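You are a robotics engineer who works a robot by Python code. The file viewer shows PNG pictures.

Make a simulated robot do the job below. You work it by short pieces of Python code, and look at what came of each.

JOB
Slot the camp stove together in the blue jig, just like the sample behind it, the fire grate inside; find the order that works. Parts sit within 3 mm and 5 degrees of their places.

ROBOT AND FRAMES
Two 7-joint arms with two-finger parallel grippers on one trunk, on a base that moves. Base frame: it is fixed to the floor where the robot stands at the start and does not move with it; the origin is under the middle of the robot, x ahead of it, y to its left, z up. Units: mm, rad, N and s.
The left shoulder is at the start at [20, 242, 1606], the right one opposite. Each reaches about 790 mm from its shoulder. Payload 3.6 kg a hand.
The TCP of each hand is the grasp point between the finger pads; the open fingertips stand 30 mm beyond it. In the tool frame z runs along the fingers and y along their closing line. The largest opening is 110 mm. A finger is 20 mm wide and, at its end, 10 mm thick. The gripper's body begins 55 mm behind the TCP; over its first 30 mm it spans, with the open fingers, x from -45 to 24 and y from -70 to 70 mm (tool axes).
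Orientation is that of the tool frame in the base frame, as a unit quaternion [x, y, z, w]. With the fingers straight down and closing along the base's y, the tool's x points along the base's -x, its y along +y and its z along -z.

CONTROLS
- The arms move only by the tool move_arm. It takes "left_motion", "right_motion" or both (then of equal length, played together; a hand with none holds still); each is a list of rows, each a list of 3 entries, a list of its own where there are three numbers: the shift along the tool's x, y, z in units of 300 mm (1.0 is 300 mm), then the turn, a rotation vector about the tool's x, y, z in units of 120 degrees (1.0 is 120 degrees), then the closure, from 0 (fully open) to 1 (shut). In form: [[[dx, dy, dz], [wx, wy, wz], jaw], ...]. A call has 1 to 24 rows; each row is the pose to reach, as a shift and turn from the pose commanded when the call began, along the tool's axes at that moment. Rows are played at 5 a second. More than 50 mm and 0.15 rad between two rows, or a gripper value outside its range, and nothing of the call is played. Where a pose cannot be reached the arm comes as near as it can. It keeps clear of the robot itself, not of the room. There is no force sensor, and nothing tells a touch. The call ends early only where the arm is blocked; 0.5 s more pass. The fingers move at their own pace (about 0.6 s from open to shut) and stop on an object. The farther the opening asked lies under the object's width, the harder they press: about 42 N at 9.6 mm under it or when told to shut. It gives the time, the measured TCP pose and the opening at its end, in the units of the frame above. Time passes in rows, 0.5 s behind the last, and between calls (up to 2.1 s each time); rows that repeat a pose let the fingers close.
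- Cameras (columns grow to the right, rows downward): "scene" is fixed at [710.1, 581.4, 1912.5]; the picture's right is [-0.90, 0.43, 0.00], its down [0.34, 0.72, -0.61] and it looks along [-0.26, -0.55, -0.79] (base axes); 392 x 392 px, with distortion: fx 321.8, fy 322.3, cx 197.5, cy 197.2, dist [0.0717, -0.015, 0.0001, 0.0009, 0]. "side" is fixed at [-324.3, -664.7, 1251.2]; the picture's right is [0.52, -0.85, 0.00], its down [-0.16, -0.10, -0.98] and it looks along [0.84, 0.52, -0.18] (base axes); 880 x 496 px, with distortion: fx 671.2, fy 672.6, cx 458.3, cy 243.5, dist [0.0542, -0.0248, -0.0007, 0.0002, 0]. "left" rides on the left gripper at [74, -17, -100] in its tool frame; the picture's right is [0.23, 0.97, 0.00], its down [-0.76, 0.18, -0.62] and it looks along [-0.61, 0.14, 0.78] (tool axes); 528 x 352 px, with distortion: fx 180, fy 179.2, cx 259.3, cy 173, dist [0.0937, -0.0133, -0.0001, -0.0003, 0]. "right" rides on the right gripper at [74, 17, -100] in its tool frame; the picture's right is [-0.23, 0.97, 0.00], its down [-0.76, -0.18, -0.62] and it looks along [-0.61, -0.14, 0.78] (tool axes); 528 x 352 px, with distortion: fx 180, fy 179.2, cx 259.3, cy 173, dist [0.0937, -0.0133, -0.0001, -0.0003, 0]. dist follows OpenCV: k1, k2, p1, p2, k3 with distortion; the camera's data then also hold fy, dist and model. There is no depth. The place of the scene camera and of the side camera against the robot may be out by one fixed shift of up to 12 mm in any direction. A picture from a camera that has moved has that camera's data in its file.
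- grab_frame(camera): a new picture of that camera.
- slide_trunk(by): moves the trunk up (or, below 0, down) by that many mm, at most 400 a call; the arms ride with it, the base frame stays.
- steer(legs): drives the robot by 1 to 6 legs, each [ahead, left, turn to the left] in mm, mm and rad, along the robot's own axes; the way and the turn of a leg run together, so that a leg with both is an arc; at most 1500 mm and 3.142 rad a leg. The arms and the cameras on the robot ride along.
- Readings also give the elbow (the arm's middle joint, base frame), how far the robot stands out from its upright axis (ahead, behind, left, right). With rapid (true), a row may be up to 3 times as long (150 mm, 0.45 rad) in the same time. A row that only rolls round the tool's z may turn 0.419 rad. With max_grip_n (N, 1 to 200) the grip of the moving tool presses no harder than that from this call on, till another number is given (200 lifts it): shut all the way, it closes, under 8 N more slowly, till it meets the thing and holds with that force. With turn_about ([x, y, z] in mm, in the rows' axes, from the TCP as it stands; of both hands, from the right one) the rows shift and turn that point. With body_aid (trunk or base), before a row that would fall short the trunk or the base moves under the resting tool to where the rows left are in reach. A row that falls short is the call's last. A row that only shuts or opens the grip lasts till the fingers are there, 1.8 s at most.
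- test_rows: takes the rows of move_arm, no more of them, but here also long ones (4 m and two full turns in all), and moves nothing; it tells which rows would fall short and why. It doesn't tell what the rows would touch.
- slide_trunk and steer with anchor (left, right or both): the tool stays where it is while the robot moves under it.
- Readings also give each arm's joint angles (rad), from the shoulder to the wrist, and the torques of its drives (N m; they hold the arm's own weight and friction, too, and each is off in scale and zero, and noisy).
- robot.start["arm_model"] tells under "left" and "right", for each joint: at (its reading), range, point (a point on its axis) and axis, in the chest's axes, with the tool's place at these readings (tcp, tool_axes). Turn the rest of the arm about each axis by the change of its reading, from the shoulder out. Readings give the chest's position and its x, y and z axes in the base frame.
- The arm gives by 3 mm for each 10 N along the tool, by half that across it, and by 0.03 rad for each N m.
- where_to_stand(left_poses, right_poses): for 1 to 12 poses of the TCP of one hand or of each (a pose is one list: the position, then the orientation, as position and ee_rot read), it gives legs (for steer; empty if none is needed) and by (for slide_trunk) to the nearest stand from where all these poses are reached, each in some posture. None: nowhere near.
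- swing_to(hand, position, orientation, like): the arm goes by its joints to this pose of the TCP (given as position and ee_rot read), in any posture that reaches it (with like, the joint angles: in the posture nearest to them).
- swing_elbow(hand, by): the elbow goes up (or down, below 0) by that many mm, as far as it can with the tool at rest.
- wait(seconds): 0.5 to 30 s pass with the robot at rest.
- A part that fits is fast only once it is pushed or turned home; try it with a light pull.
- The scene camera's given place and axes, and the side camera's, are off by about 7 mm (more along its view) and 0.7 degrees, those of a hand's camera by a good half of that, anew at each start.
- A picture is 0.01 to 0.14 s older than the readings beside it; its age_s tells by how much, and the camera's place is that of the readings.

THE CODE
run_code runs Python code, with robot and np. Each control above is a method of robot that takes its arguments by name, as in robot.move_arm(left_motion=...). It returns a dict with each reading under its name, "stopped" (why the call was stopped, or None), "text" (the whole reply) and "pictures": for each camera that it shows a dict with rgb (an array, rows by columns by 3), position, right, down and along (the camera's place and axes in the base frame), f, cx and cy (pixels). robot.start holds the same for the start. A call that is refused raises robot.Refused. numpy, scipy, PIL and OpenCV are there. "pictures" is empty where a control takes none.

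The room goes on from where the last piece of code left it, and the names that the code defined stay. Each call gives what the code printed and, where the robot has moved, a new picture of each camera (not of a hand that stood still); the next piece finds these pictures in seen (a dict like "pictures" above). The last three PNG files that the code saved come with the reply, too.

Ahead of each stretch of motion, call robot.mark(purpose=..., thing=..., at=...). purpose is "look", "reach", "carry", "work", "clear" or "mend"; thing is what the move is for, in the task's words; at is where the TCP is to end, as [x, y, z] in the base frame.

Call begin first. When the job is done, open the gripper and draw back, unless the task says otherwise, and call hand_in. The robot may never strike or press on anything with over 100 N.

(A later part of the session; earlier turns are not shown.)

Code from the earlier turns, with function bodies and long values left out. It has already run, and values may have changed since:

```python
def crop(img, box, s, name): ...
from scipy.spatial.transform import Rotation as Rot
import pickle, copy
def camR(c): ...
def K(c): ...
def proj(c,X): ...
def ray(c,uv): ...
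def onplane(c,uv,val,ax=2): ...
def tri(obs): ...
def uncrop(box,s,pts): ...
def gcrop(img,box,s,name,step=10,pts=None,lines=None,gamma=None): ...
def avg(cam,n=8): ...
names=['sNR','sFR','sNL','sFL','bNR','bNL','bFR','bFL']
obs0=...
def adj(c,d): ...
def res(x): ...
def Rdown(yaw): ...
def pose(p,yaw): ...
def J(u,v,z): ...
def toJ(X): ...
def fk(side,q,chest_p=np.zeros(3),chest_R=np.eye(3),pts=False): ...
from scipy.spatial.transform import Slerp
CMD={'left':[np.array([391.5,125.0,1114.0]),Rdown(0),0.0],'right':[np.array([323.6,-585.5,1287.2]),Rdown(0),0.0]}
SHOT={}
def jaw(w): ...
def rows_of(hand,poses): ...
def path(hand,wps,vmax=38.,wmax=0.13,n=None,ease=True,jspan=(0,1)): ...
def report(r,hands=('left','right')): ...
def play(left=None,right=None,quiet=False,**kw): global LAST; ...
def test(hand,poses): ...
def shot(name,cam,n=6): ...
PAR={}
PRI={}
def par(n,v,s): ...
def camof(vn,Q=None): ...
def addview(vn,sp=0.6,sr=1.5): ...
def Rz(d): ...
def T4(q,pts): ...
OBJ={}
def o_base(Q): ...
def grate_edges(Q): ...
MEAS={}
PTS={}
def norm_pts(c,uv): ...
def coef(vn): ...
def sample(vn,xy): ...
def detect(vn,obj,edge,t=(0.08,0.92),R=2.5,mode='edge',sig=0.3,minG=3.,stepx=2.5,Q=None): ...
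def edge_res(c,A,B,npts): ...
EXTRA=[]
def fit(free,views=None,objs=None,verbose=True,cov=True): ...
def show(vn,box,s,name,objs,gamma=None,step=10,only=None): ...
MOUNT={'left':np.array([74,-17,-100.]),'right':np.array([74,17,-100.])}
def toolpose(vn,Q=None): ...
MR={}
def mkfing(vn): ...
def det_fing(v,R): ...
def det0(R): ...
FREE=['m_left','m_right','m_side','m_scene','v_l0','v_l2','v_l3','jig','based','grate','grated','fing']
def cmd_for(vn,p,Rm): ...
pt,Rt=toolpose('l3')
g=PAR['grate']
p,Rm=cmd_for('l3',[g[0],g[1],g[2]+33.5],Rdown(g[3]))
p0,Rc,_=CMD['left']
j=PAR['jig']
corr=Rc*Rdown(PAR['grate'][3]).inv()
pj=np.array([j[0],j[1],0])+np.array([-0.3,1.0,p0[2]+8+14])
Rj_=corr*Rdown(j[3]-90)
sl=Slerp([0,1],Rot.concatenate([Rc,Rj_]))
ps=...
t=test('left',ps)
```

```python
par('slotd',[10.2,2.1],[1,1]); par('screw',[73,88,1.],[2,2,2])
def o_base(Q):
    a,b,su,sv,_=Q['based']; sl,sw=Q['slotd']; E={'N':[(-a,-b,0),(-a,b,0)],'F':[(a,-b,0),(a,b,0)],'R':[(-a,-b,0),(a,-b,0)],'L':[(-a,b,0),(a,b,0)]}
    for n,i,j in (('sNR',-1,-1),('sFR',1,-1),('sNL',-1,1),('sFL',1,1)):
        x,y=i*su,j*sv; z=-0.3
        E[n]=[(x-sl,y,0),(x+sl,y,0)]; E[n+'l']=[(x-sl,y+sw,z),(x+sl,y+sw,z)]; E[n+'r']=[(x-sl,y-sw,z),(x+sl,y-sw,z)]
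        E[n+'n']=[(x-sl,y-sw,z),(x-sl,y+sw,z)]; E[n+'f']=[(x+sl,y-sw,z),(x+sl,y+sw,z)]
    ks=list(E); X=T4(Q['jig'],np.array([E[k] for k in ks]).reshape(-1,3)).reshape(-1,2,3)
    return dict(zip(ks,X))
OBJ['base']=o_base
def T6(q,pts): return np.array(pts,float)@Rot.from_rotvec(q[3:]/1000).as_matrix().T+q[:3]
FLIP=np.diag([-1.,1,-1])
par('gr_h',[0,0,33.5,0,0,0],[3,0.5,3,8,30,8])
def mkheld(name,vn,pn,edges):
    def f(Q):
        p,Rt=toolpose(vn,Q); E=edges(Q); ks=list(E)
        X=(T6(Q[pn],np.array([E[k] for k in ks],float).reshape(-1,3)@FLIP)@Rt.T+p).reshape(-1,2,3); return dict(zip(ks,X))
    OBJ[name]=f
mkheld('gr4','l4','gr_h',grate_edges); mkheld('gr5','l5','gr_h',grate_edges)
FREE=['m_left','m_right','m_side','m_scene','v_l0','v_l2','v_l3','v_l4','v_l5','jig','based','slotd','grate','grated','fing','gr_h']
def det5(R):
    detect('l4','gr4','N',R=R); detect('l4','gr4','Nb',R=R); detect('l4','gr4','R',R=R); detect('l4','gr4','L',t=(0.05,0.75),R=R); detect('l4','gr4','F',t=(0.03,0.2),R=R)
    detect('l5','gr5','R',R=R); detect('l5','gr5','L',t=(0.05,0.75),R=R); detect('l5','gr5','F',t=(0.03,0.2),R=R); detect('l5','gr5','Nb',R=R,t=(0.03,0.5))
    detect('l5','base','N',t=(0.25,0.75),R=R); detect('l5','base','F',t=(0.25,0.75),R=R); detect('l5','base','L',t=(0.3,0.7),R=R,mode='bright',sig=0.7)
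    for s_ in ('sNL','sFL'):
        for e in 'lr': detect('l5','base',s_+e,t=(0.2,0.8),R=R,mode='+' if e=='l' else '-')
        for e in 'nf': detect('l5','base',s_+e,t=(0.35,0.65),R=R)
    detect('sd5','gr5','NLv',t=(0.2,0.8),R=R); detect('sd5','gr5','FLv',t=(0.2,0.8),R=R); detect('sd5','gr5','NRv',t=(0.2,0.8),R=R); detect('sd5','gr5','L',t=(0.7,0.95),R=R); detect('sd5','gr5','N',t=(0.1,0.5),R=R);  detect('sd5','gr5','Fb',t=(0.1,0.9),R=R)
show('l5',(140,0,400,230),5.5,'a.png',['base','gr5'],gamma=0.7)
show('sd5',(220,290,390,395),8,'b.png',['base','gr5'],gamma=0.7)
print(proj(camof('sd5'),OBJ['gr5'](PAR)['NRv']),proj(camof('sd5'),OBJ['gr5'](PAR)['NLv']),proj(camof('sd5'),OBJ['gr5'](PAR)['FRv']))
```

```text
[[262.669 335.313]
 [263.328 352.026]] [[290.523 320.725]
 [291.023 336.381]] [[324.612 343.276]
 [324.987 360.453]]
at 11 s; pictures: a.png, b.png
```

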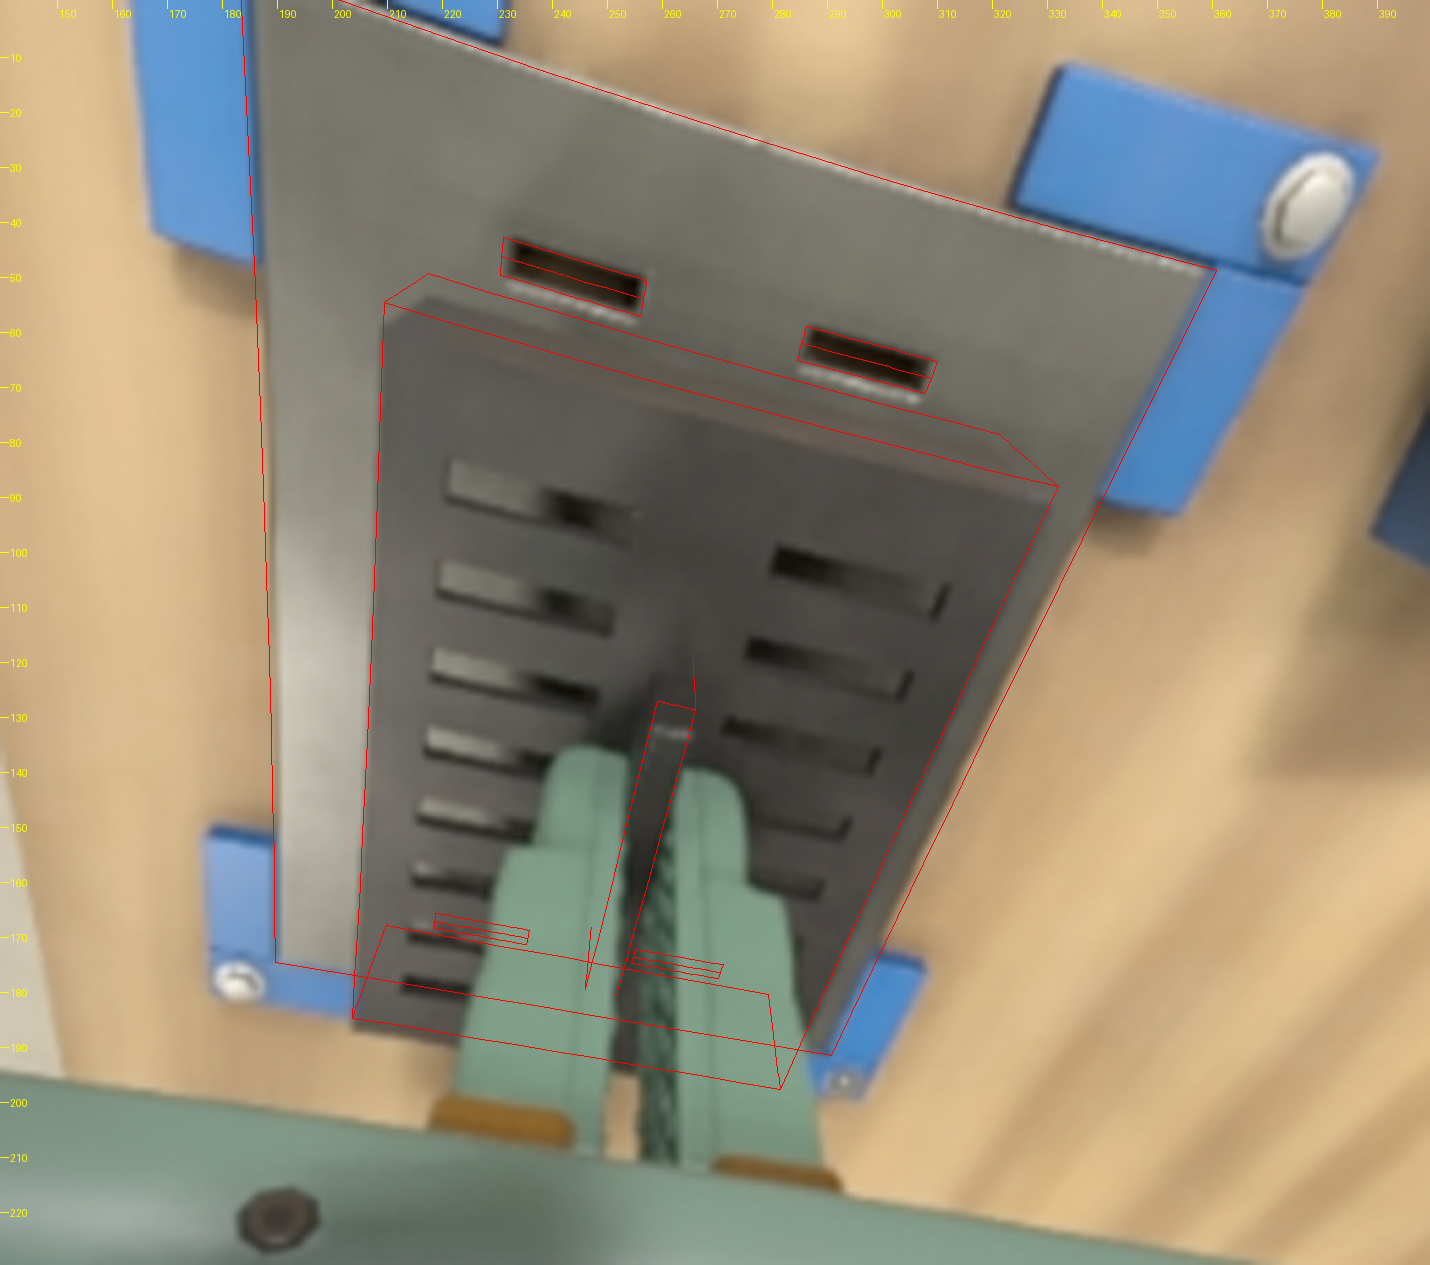

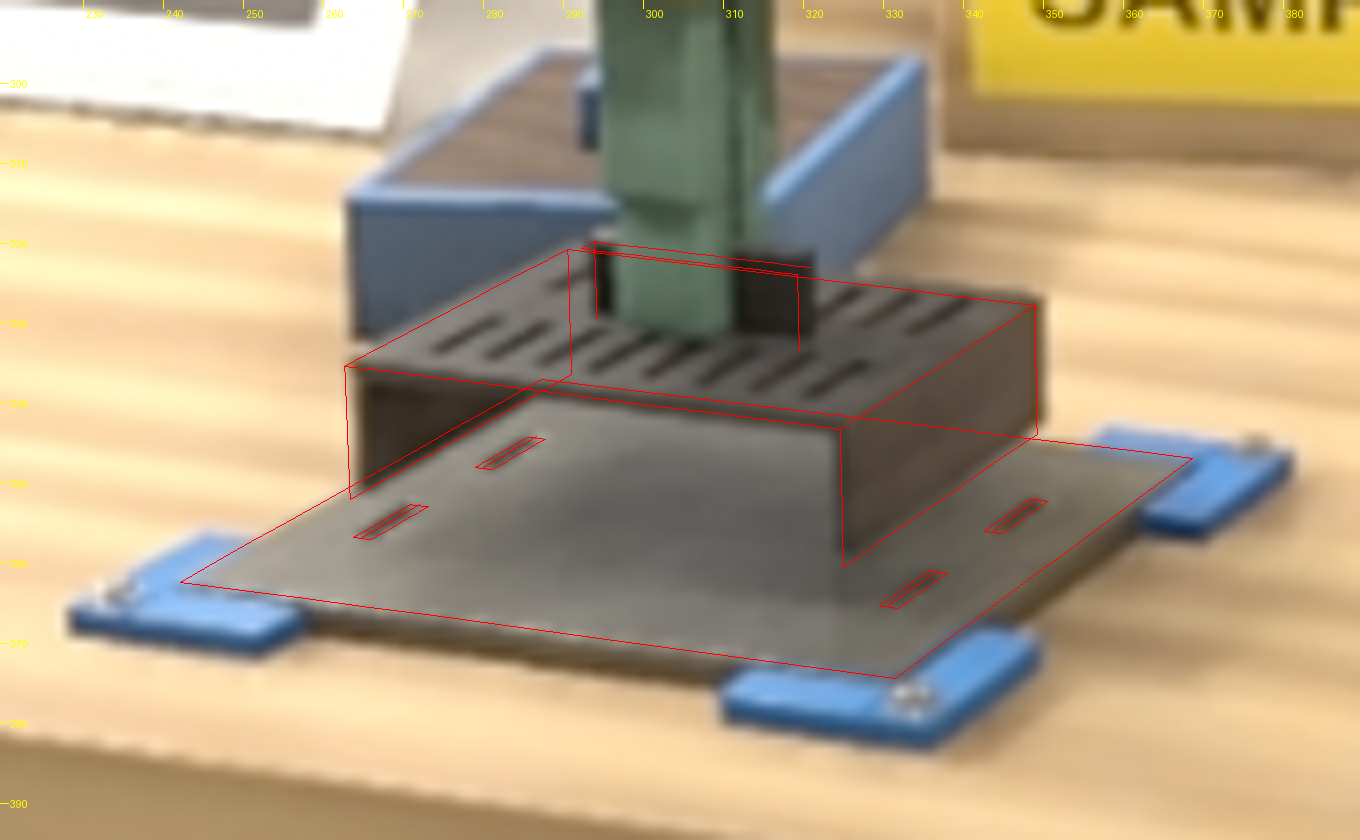

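```python
PAR['gr_h'][0]=-2.3
def det5(R):
    detect('l4','gr4','N',R=R); detect('l4','gr4','Nb',R=R); detect('l4','gr4','R',R=R); detect('l4','gr4','L',t=(0.05,0.75),R=R); detect('l4','gr4','F',t=(0.03,0.2),R=R)
    detect('l5','gr5','R',R=R); detect('l5','gr5','L',t=(0.05,0.75),R=R); detect('l5','gr5','F',t=(0.03,0.2),R=R); detect('l5','gr5','Nb',R=R,t=(0.03,0.5))
    detect('l5','base','N',t=(0.25,0.75),R=R); detect('l5','base','F',t=(0.25,0.75),R=R); detect('l5','base','L',t=(0.3,0.7),R=R,mode='bright',sig=0.7)
    for s_ in ('sNL','sFL'):
        for e in 'lr': detect('l5','base',s_+e,t=(0.2,0.8),R=R,sig=0.5)
        for e in 'nf': detect('l5','base',s_+e,t=(0.35,0.65),R=R)
    detect('sd5','gr5','FLv',t=(0.2,0.8),R=R); detect('sd5','gr5','NRv',t=(0.2,0.7),R=R); detect('sd5','gr5','L',t=(0.85,0.97),R=R); detect('sd5','gr5','N',t=(0.2,0.7),R=R);  detect('sd5','gr5','Fb',t=(0.1,0.9),R=R)
MEAS.pop(('sd0','grate','NRv'),None)
EXTRA[:]=[lambda Q:(np.mean([OBJ['gr4'](Q)[e].mean(0) for e in 'NF'],0)-Q['grate'][:3])/np.array([0.5,1.5,0.3])]
det5(2.5); fit(FREE,verbose=False); det5(1.5); fit(FREE)
def pose_in_jig(obj):
    O=OBJ[obj](PAR); j=PAR['jig']; f=lambda X:(X-j[:3])@Rz(j[3])
    return {k:f(v) for k,v in O.items()}
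G=pose_in_jig('gr5'); print(G['Nb'],G['Fb'])
show('l5',(140,0,400,230),5.5,'a.png',['base','gr5'],gamma=0.7)
show('sd5',(220,290,390,395),8,'b.png',['base','gr5'],gamma=0.7)
```

```text
m_left [ 3.63 -1.37 -3.02 -4.02 -3.99 -1.62] +- [0.35 0.45 0.76 2.47 2.23 1.49]
m_right [ 1.44  1.23 -0.67  1.19  0.44  9.05] +- [0.7  0.71 0.69 4.54 4.28 2.13]
m_side [ 3.32  7.24 -6.17 -2.75  4.89 -6.38] +- [3.01 3.27 4.39 2.64 2.64 1.8 ]
m_scene [-7.24  2.39  6.33 -1.18 -4.1   2.06] +- [6.2  6.26 3.36 5.12 4.91 4.26]
v_l0 [-0.32  0.13  0.47 -0.34  0.04 -0.18] +- [0.72 0.69 0.73 1.35 1.29 1.07]
v_l2 [-0.4   0.45  0.68 -0.02 -1.03  0.67] +- [0.68 0.69 0.69 1.38 1.32 1.11]
v_l3 [ 0.99 -0.37 -0.39 -0.1   0.57 -0.44] +- [0.63 0.58 0.59 1.41 1.41 1.13]
v_l4 [-0.01 -0.66 -0.29  0.22 -0.02 -0.02] +- [0.83 0.65 0.65 1.48 1.49 1.5 ]
v_l5 [ 0.12  0.57 -0.57 -0.2  -0.01 -0.14] +- [0.7  0.63 0.67 1.42 1.39 1.43]
jig [446.62  90.26 856.84  13.39] +- [0.74 0.73 1.22 0.16]
based [65.24 79.4  22.19 59.84 10.5 ] +- [0.27 0.31 0.12 0.22 2.  ]
slotd [9.51 2.22] +- [0.1  0.09]
grate [447.77 378.72 877.32   8.02] +- [0.74 0.68 1.18 0.18]
grated [55.92 41.02 27.82 25.    2.52 16.39] +- [0.21 0.16 0.33 3.   0.99 0.52]
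fing [ 9.67 30.05  0.61] +- [0.12 0.39 0.21]
gr_h [-2.    0.01 32.44  1.3   1.31  1.36] +- [0.48 0.14 0.89 4.7  3.12 2.55]
l0 fing_l0.mtip:-0.02/0.03(6) fing_l0.mfar:0.03/0.09(16) fing_l0.mend:-0.08/0.08(3) fing_l0.ptip:0.08/0.07(5) fing_l0.pfar:0.08/0.10(15) fing_l0.pend:-0.01/0.10(2) base.F:0.04/0.09(12) base.R:0.46/0.17(12) base.L:0.40/0.19(12) base.N:-0.57/0.08(16) base.sNR:-0.26/0.02(3) base.sFR:-0.24/0.01(3) base.sNL:-0.13/0.04(3) base.sFL:-0.15/0.05(3) grate.F:-0.15/0.12(13) grate.L:-0.06/0.11(20) grate.N:-0.01/0.12(16) grate.Nb:0.17/0.13(15) base.sNR:[-0.  -0.2] base.sFR:[-0.2 -0. ] base.sNL:[-0.2 -0.1] base.sFL:[0.  0.2]
l2 fing_l2.mtip:-0.04/0.09(5) fing_l2.mfar:-0.01/0.20(15) fing_l2.mend:-0.04/0.19(3) fing_l2.ptip:-0.07/0.08(5) fing_l2.pfar:-0.09/0.28(14) fing_l2.pend:0.03/0.16(2) base.sFL:-0.02/0.05(5) base.F:0.08/0.09(20) grate.F:0.20/0.08(15) grate.L:0.18/0.10(25) grate.R:-0.15/0.24(22) grate.N:-0.31/0.20(19) 
l3 base.F:0.02/0.10(3) grate.F:-0.01/0.07(22) grate.L:0.03/0.21(35) grate.R:0.05/0.12(32) grate.N:0.18/0.43(32) grate.Nb:-0.03/0.07(29) 
l4 gr4.N:-0.05/0.10(43) gr4.Nb:-0.00/0.05(37) gr4.R:-0.02/0.13(43) gr4.L:-0.03/0.16(36) gr4.F:-0.01/0.06(6) 
l5 gr5.R:0.06/0.14(43) gr5.L:-0.01/0.09(36) gr5.F:0.03/0.07(6) gr5.Nb:0.11/0.08(14) base.N:0.47/0.48(34) base.F:-0.09/0.16(30) base.L:0.01/0.17(29) base.sNLl:-0.13/0.02(7) base.sNLr:-0.11/0.08(6) base.sNLn:-0.01/0.14(2) base.sNLf:-0.01/0.04(2) base.sFLl:0.16/0.05(6) base.sFLr:0.14/0.10(6) base.sFLn:0.02/0.06(2) base.sFLf:-0.02/0.02(2) 
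r0 fing_r0.mtip:0.04/0.06(5) fing_r0.mfar:-0.01/0.07(16) fing_r0.mend:-0.22/0.22(2) fing_r0.ptip:0.02/0.30(6) fing_r0.pfar:-0.10/0.08(16) fing_r0.pend:-0.00/0.60(3) 
sc0 base.sNR:0.14/0.04(2) base.sFR:0.13/0.07(2) base.sNL:0.13/0.08(2) base.sFL:0.01/0.00(2) base.N:0.25/0.44(7) base.R:-0.09/0.06(6) grate.N:-0.00/0.03(9) grate.R:-0.08/0.04(10) grate.L:-0.05/0.05(11) base.sNR:[-0.2 -0.1] base.sFR:[-0.1  0.1] base.sNL:[ 0.  -0.1] base.sFL:[-0.   0.1]
sd0 base.sNR:-0.05/0.07(2) base.sFR:0.07/0.00(2) base.sNL:-0.14/0.01(2) base.sFL:-0.07/0.05(2) base.F:0.09/0.10(14) base.L:0.04/0.15(9) grate.Nb:-0.07/0.08(9) grate.NLv:-0.18/0.08(4) grate.FRv:0.10/0.07(4) grate.L:-0.09/0.41(10) grate.F:-0.14/0.13(11) grate.hL:-0.03/0.09(6) base.sNR:[ 0.3 -0.1] base.sFR:[-0.4 -0.1] base.sNL:[0.4 0. ] base.sFL:[-0.1 -0.1]
sd5 gr5.FLv:-0.07/0.03(4) gr5.NRv:-0.03/0.02(4) gr5.L:0.14/0.14(3) gr5.N:-0.00/0.07(7) gr5.Fb:-0.01/0.11(10) 
[[-40.383  55.041  14.042]
 [ 41.659  54.635  14.215]] [[-40.935 -56.796  13.255]
 [ 41.107 -57.202  13.428]]
at 11 s; pictures: a.png, b.png
```

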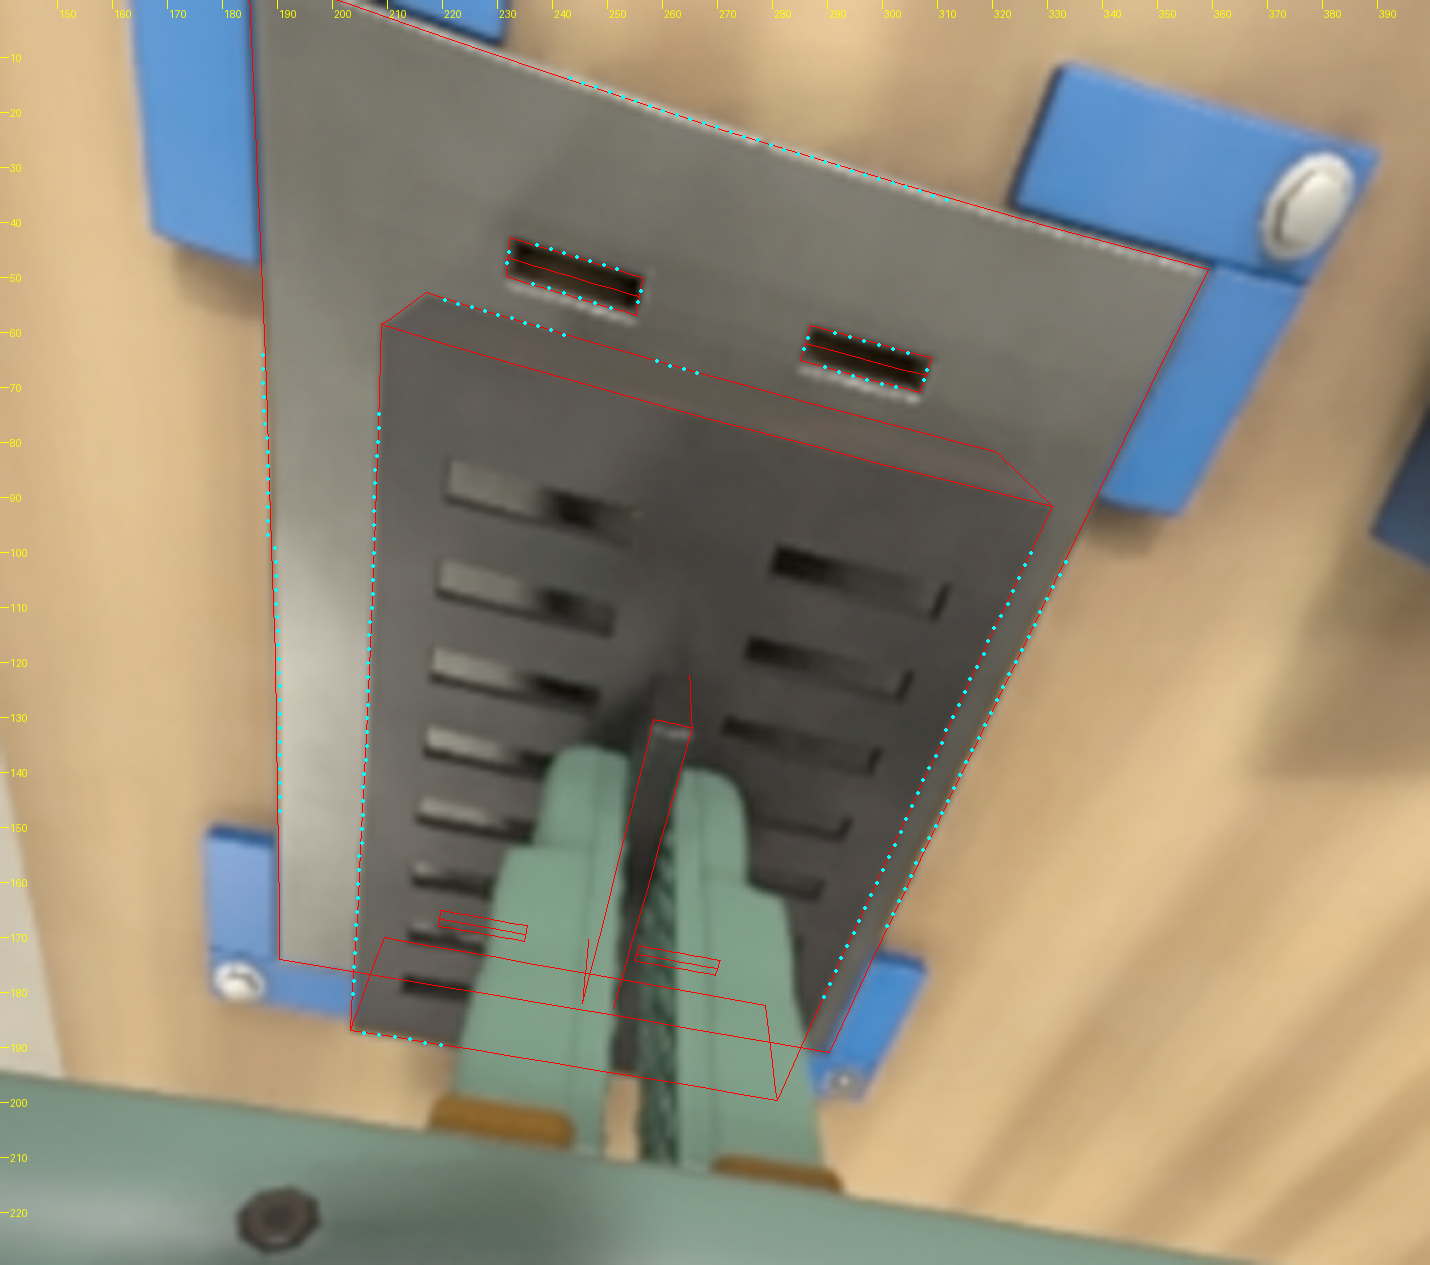

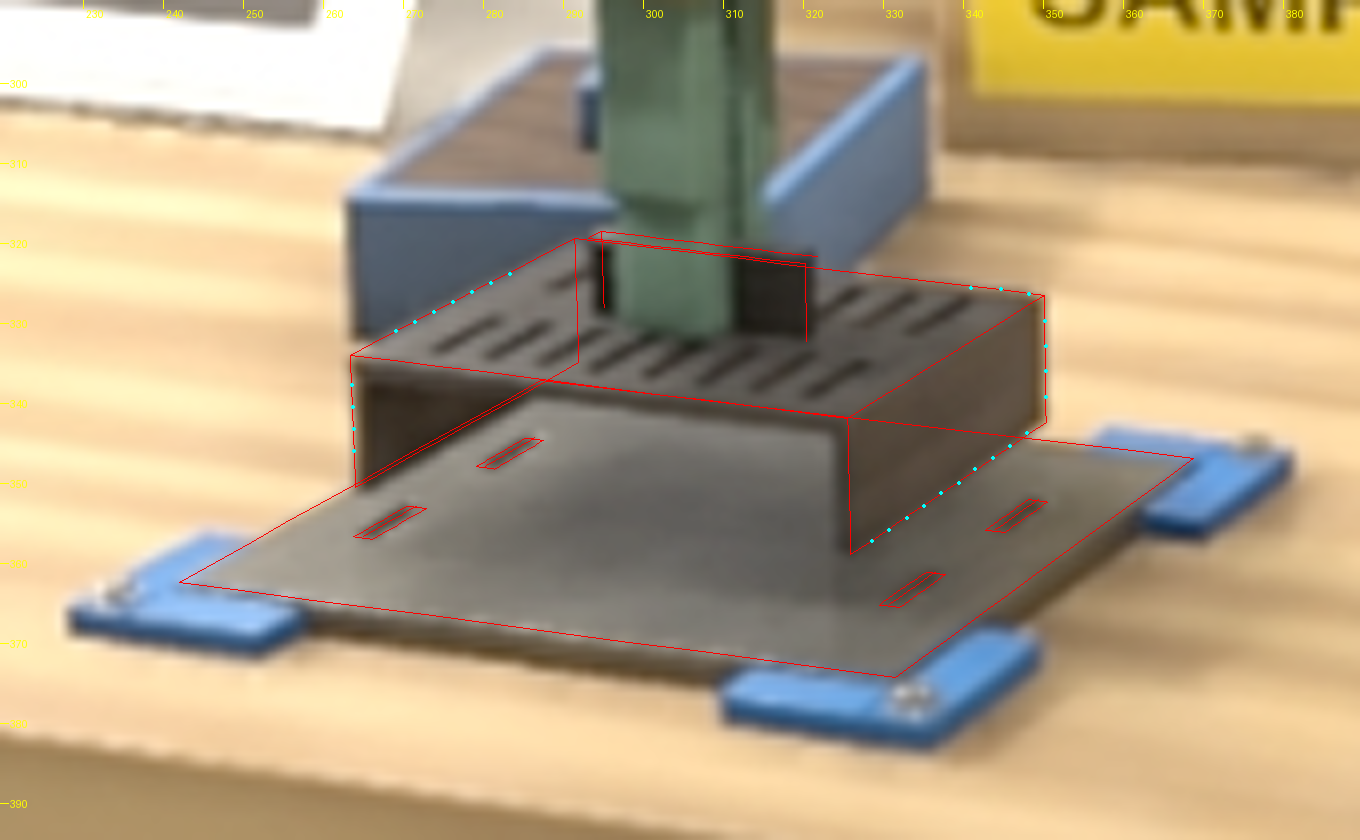

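```python
def Jv(u,v,z): return Rz(PAR['jig'][3])@np.array([u,v,z],float)
def J(u,v,z): return PAR['jig'][:3]+Jv(u,v,z)
def toJ(X): return (np.array(X)-PAR['jig'][:3])@Rz(PAR['jig'][3])
p0,Rc,_=CMD['left']; R1=Rot.from_rotvec(Jv(-0.004,0.001,np.radians(0.28)))*Rc
d=Jv(-0.36,1.08+0.2,0)
ps=[(p0+d+[0,0,-6],R1,1.),(p0+d+[0,0,-11.5],R1,1.),(p0+d+[0,0,-14.3],R1,1.)]
r=play(left=ps)
shot('l6','left'); addview('l6',1.0); shot('sd6','side'); shot('sc6','scene')
mkheld('gr6','l6','gr_h',grate_edges)
def det6(R):
    detect('l6','base','N',t=(0.25,0.75),R=R); detect('l6','base','F',t=(0.25,0.75),R=R); detect('l6','base','L',t=(0.3,0.7),R=R,mode='bright',sig=0.7)
    for s_ in ('sNL','sFL'):
        for e in 'lr': detect('l6','base',s_+e,t=(0.2,0.8),R=R,sig=0.5)
        for e in 'nf': detect('l6','base',s_+e,t=(0.35,0.65),R=R)
    detect('sd6','gr6','FLv',t=(0.2,0.8),R=R); detect('sd6','gr6','NRv',t=(0.2,0.6),R=R); detect('sd6','gr6','L',t=(0.85,0.97),R=R); detect('sd6','gr6','N',t=(0.2,0.7),R=R);  detect('sd6','gr6','Fb',t=(0.1,0.9),R=R)
det6(2.5); fit(['v_l6'],views=['l6','sd6'],verbose=False); det6(1.5); fit(['v_l6'],views=['l6','sd6'])
G=pose_in_jig('gr6'); print(G['Nb'],G['Fb'])
show('l6',(140,0,400,230),5.5,'a.png',['base','gr6'],gamma=0.7)
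show('sd6',(220,290,390,395),8,'b.png',['base','gr6'],gamma=0.7)
```

```text
left pos [445.2  92.5 917.5] J [-0.861  2.511 60.661] read-cmd [-0.246  0.038  0.672] drot mrad [ 0.018 -0.358 -2.016] w 5.4
   q [0.494, -0.035, -0.534, 1.023, 0.756, -1.761, -0.312] tau [9.93, -2.93, 0.67, 4.3, 0.09, 0.08, -0.04] elbow [190.2, 217.9, 1169.4]
t 11.4 stopped None chest [6.3, 0.1, 1433.3] base [1.0, -0.0, -0.0]
v_l6 [ 0.65 -0.5   1.09 -0.07 -0.17  0.21] +- [0.25 0.25 0.13 1.33 1.27 1.33]
l6 base.N:0.38/0.44(35) base.F:0.00/0.17(31) base.L:0.01/0.15(31) base.sNLl:-0.11/0.05(7) base.sNLr:0.04/0.13(7) base.sNLn:-0.20/0.02(2) base.sNLf:0.11/0.04(2) base.sFLl:0.10/0.05(6) base.sFLr:0.21/0.09(6) base.sFLn:0.03/0.01(2) base.sFLf:-0.10/0.01(2) 
sd6 gr6.FLv:-0.32/0.12(4) gr6.NRv:-0.02/0.06(3) gr6.L:0.04/0.05(3) gr6.N:0.22/0.53(7) gr6.Fb:0.03/0.07(10) 
[[-41.684  55.1     1.17 ]
 [ 40.359  55.443   0.959]] [[-41.216 -56.74    0.867]
 [ 40.826 -56.397   0.656]]
at 11 s; pictures: scene, left, side, a.png, b.png
```

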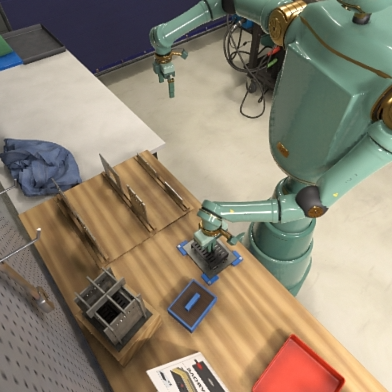

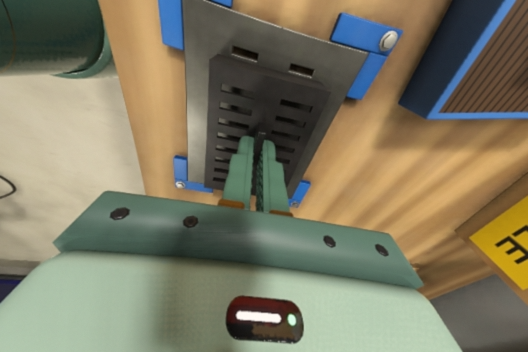

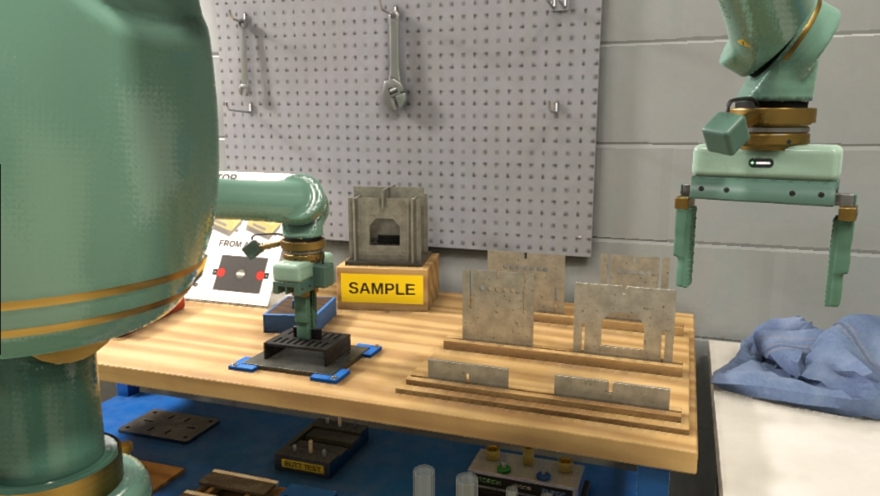

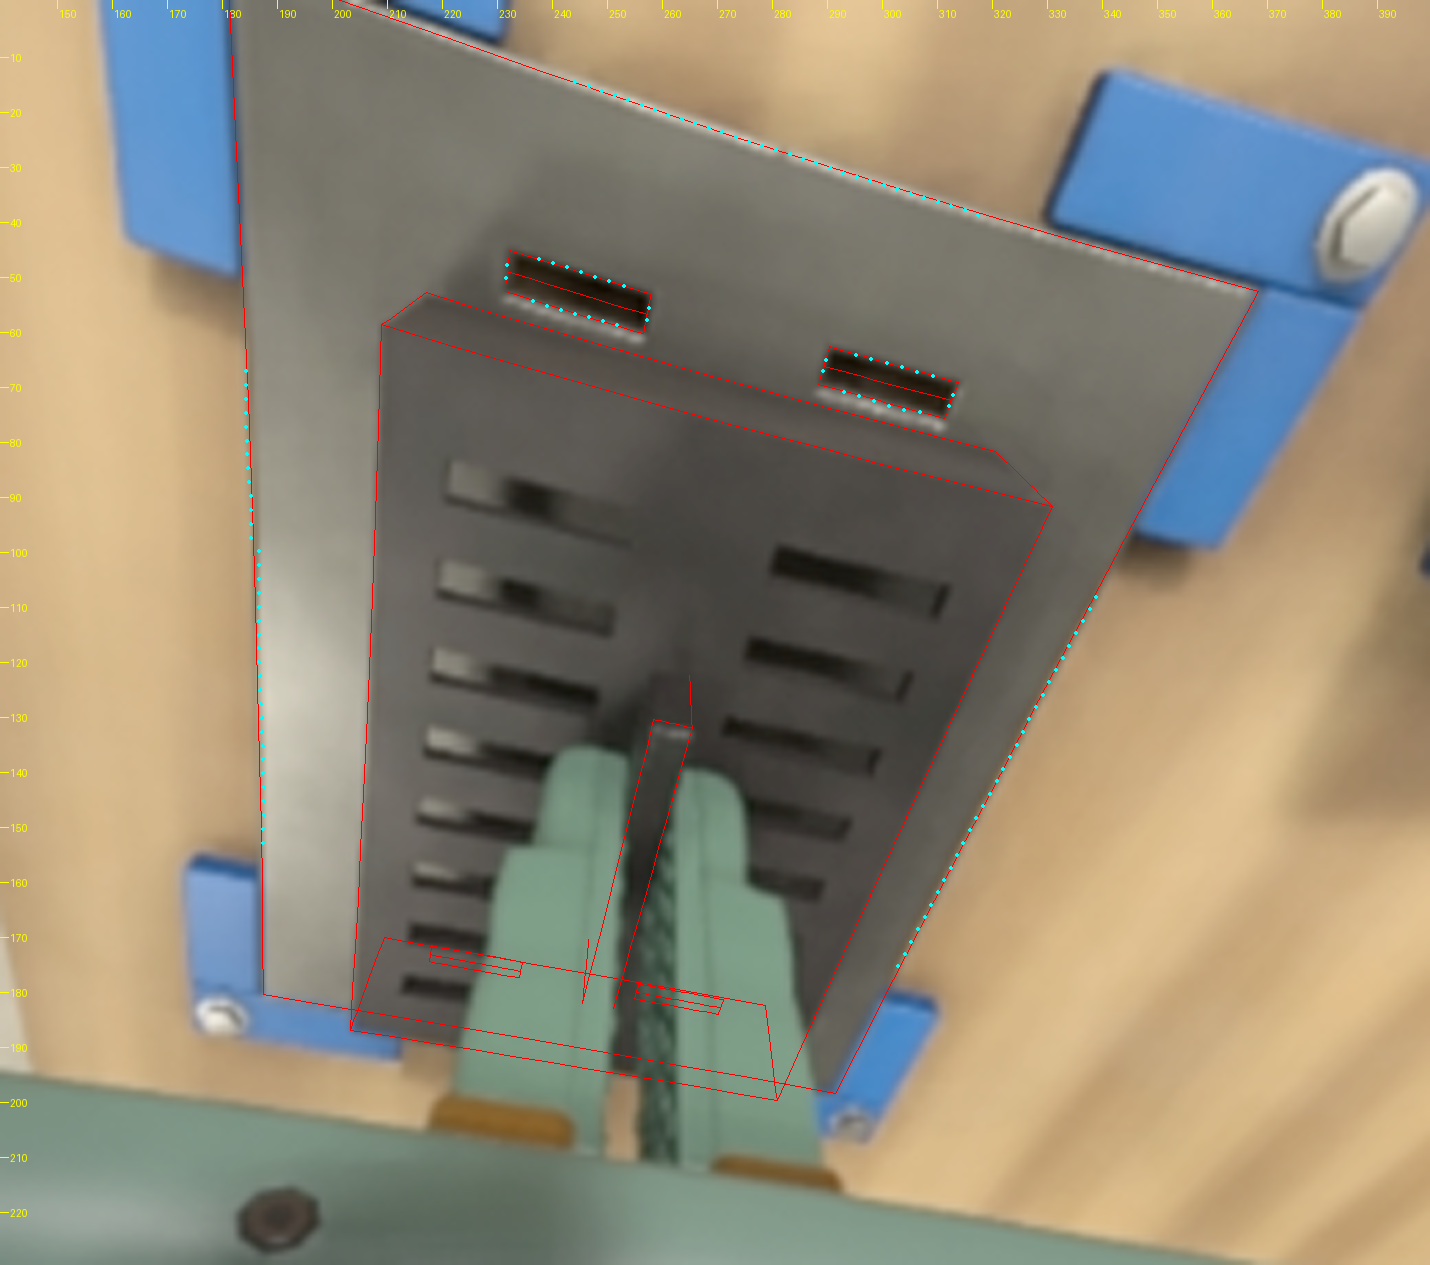

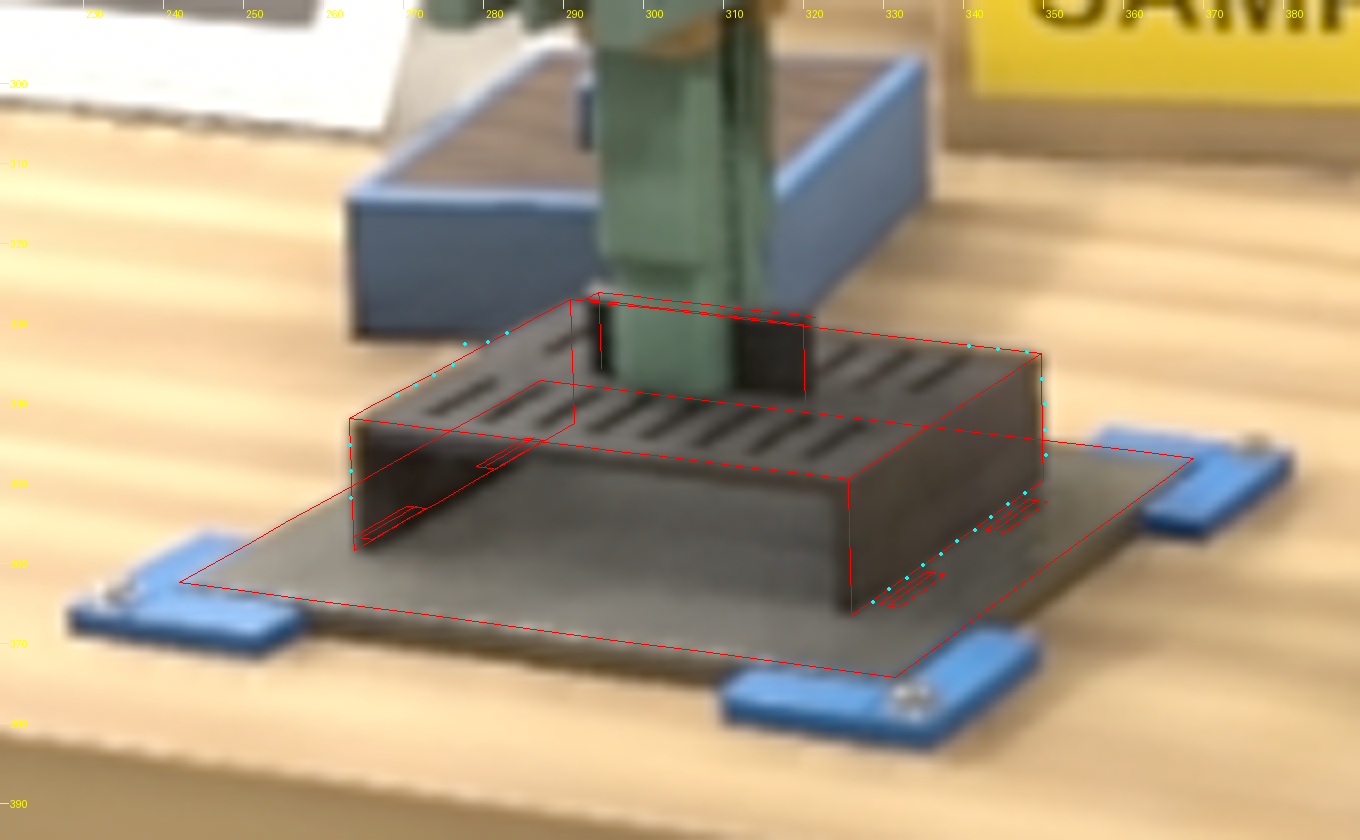

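```python
TH=PAR['jig'][3]
def Rview(az,tilt):  # az: heading of the fingers' lean in the base frame (deg)
    return Rot.from_rotvec([0,0,np.radians(az)])*Rot.from_rotvec([0,-np.radians(tilt),0])*Rot.from_quat([0,1,0,0])
bxy=Rz(TH)@np.array([50,-190,0.]); bh=60.
def to_pre(p,Rm,dz=94.):  # pose to take now so that the base move and trunk slide bring it to (p,Rm)
    return Rz(bh).T@(np.array(p)-bxy)+[1,0,dz], Rot.from_matrix(Rz(bh).T)*Rm
Rv=Rview(TH-23,40); camp=J(-205,230,215); pv=camp-Rv.apply(MOUNT['left']); print('view tcp J',toJ(pv),Rv.apply([0,0,1]))
pl,Rl=to_pre(pv,Rv); pr,Rr=to_pre(J(110.3,-291,137+75),Rdown(TH+90)); print(pl,pr,bxy)
# what the left camera will see
Rc_=MR['left']@Rv.as_matrix().T; cv_=dict(SHOT['l6']); cv_.update(position=camp,right=Rc_[0],down=Rc_[1],along=Rc_[2])
img=SHOT['l6']['rgb'].copy(); lines=[]
for z in (0,130,165):
    lines.append(proj(cv_,[J(*a,z) for a in [(-60,-75),(-60,75),(60,75),(60,-75),(-60,-75)]]))
gcrop(img,(0,0,528,352),2,'a.png',lines=lines,step=0)
p0,Rc,_=CMD['left']; p1=p0+Jv(0.3,0.5,-0.8)
pre=[(p1,Rc,1.0),(p1,Rc,jaw(24))]
sv=copy.deepcopy(CMD); CMD['left']=[p1,Rc,jaw(24)]
sl=Slerp([0,1],Rot.concatenate([Rc,Rl]))
pL=path('left',[(p1+[0,0,35],Rc,jaw(24)),(0.5*(p1+pl)+[0,0,20],sl(0.45),jaw(24)),(pl,Rl,jaw(24))],vmax=34)
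CMD=sv; pL=pre+pL
pR=path('right',[(pr,Rr,jaw(40))],n=len(pL))
print(len(pL)); print(robot.test_rows(left_motion=rows_of('left',pL),right_motion=rows_of('right',pR))['text'])
```

```text
view tcp J [-87.008 198.383 185.962] [ 0.634 -0.107 -0.766]
[ 490.568   24.723 1136.801] [ 270.508 -454.86  1162.839] [  92.651 -173.25     0.   ]
11
every row is in reach
at 11 s; pictures: scene, side, a.png
```

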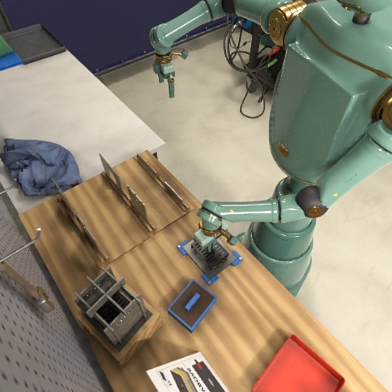

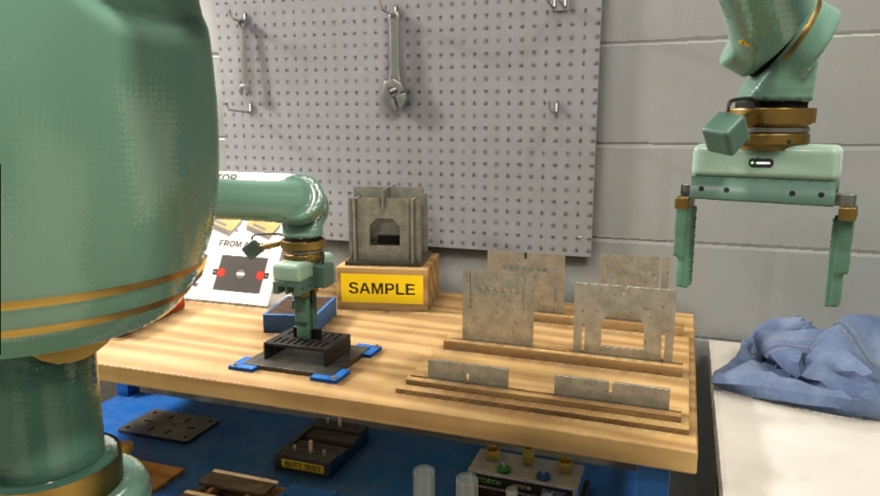

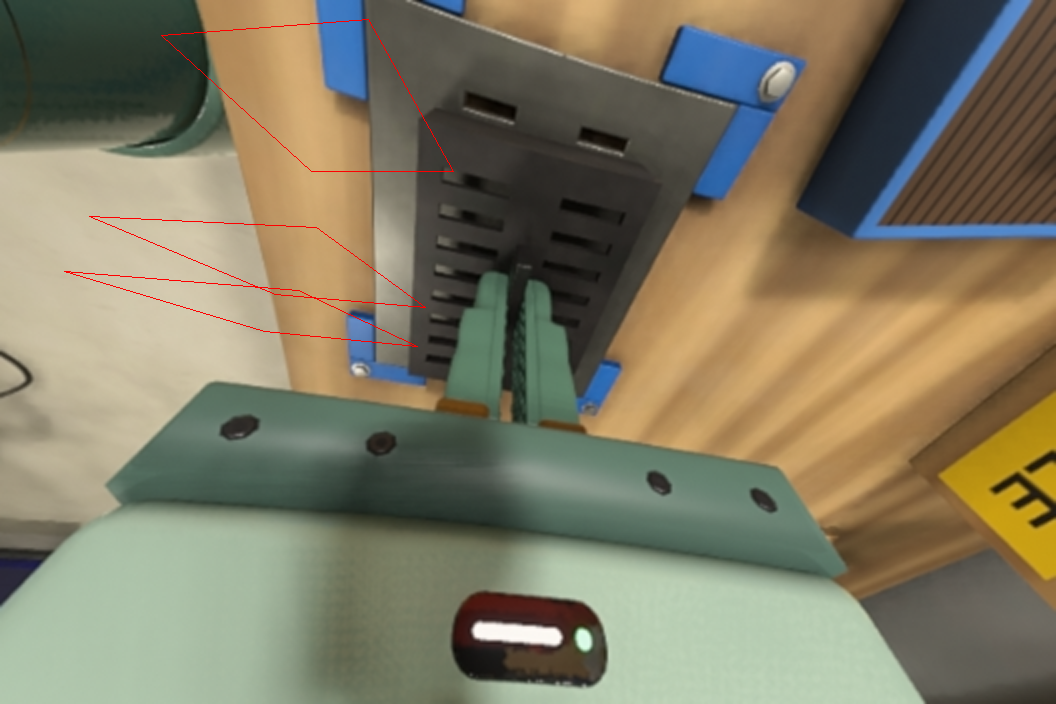

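```python
Rv=Rview(TH-25,37); pv=camp-Rv.apply(MOUNT['left']); pl,Rl=to_pre(pv,Rv)
p0,Rc,_=CMD['left']; p1=p0+Jv(0.3,0.5,-0.8)
pre=[(p1,Rc,1.0),(p1,Rc,jaw(24))]
sv=copy.deepcopy(CMD); CMD['left']=[p1,Rc,jaw(24)]
sl=Slerp([0,1],Rot.concatenate([Rc,Rl]))
pL=path('left',[(p1+[0,0,35],Rc,jaw(24)),(0.5*(p1+pl)+[0,0,20],sl(0.45),jaw(24)),(pl,Rl,jaw(24))],vmax=34)
CMD=sv; pL=pre+pL
pR=path('right',[(pr,Rr,jaw(40))],n=len(pL))
robot.mark(purpose='clear',thing='fire grate',at=[float(a) for a in pl])
r=play(left=pL,right=pR)
shot('l7','left'); addview('l7',1.0); shot('r7','right'); addview('r7',1.0); shot('sd7','side'); shot('sc7','scene')
for z in (20,60,100): print(z,[np.round(onplane(camof('l6'),p,z)[0,:2]) for p in [(110,58),(100,72),(80,78),(104,30)]])
show('l7',(100,0,400,230),4.8,'a.png',['base'])
```

```text
left pos [ 485.6   23.5 1129.6] J [ 22.457 -73.97  272.761] read-cmd [-0.651 -0.861 -0.91 ] drot mrad [ 1.415 -0.31  -0.289] w 23.4
   q [0.485, -0.126, -0.215, 1.587, 1.218, -2.063, -0.148] tau [9.23, -2.78, -0.16, 3.6, 0.33, 0.59, -0.11] elbow [189.0, 193.9, 1170.1]
right pos [ 271.6 -455.4 1161.8] J [-296.654 -490.274  304.961] read-cmd [ 1.092 -0.54  -1.039] drot mrad [-1.857 -0.739 -1.916] w 39.8
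   q [-0.021, 1.915, -0.51, 2.162, 1.869, -1.094, 0.047] tau [4.84, 16.27, 4.01, -0.63, 0.42, -0.24, 0.06] elbow [56.3, -537.4, 1523.7]
t 14.1 stopped None chest [6.1, 0.1, 1433.3] base [1.0, -0.0, -0.0]
20 [array([-125., -266.]), array([-166., -351.]), array([-245., -424.]), array([-142., -168.])]
60 [array([-104., -249.]), array([-143., -330.]), array([-219., -400.]), array([-120., -155.])]
100 [array([ -82., -232.]), array([-119., -309.]), array([-192., -377.]), array([ -98., -141.])]
at 14 s; pictures: scene, right, left, side, a.png
```

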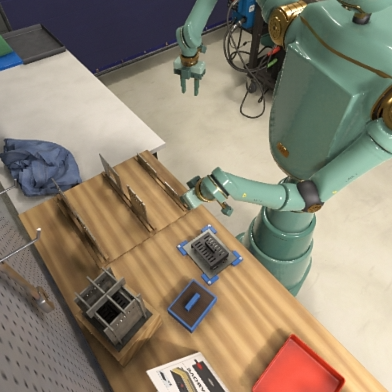

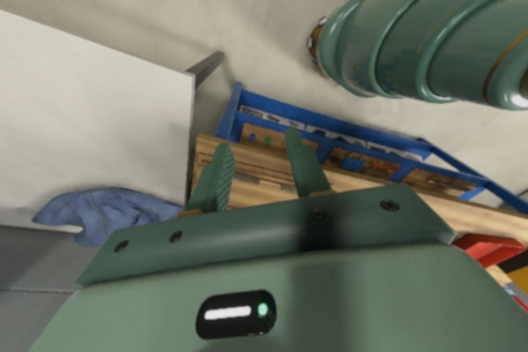

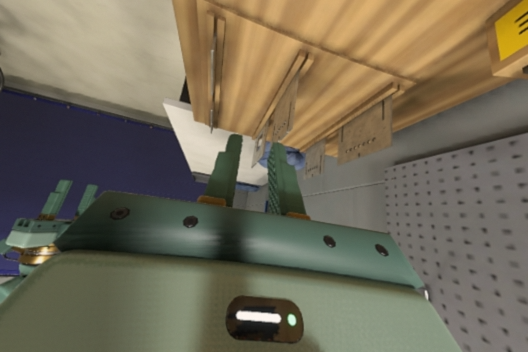

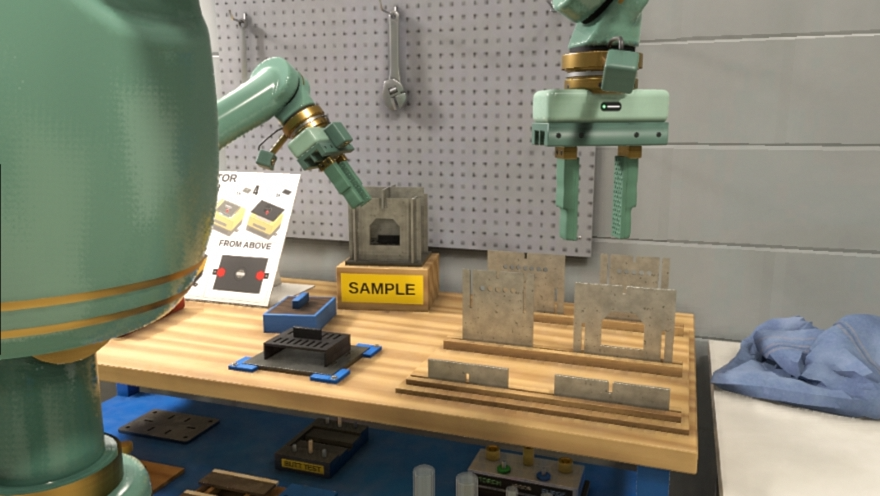

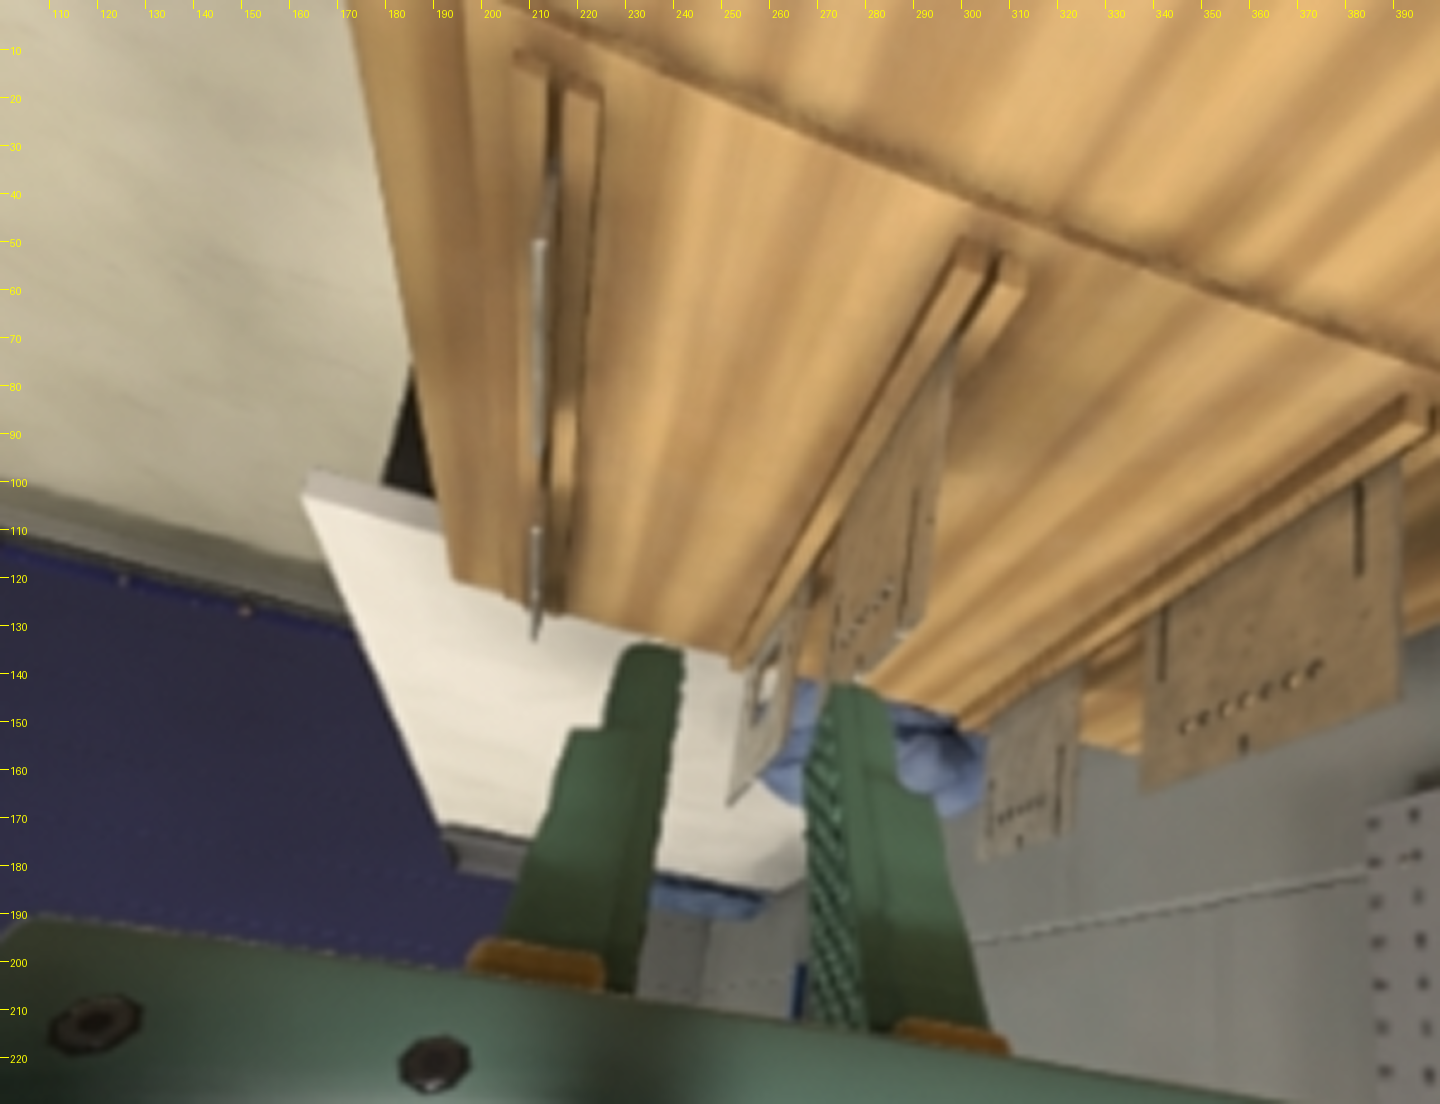

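```python
gcrop(SHOT['r7']['rgb'],(210,0,528,220),4.6,'a.png',gamma=0.7)
c=camof('r7')
for p in [(307,42),(316,20),(316,68),(345,92),(365,97)]:
    print(p,[np.round(onplane(c,p,z)[0,:2]) for z in (0,60,120)])
for p in [(238,84),(242,92),(330,117),(415,140),(424,139)]:
    print(p,[np.round(toJ(onplane(c,p,z)[0])[:2]) for z in (0,100,200)])
print(toJ([0,0,0]),toJ(bxy))
```

```text
(307, 42) [array([ 141., -220.]), array([ 144., -232.]), array([ 147., -245.])]
(316, 20) [array([  52., -237.]), array([  59., -249.]), array([  66., -261.])]
(316, 68) [array([209., -94.]), array([ 209., -112.]), array([ 208., -131.])]
(345, 92) [array([221., 159.]), array([221., 128.]), array([220.,  97.])]
(365, 97) [array([183., 295.]), array([184., 257.]), array([185., 220.])]
(238, 84) [array([ -62., -555.]), array([ -87., -551.]), array([-111., -548.])]
(242, 92) [array([ -24., -521.]), array([ -52., -520.]), array([ -79., -519.])]
(330, 117) [array([-34., 114.]), array([-61.,  65.]), array([-87.,  16.])]
(415, 140) [array([-35., 804.]), array([-61., 700.]), array([-88., 596.])]
(424, 139) [array([-58., 857.]), array([-82., 749.]), array([-107.,  641.])]
[-455.379   15.653 -856.839] [-405.379 -174.347 -856.839]
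at 14 s; pictures: a.png
```

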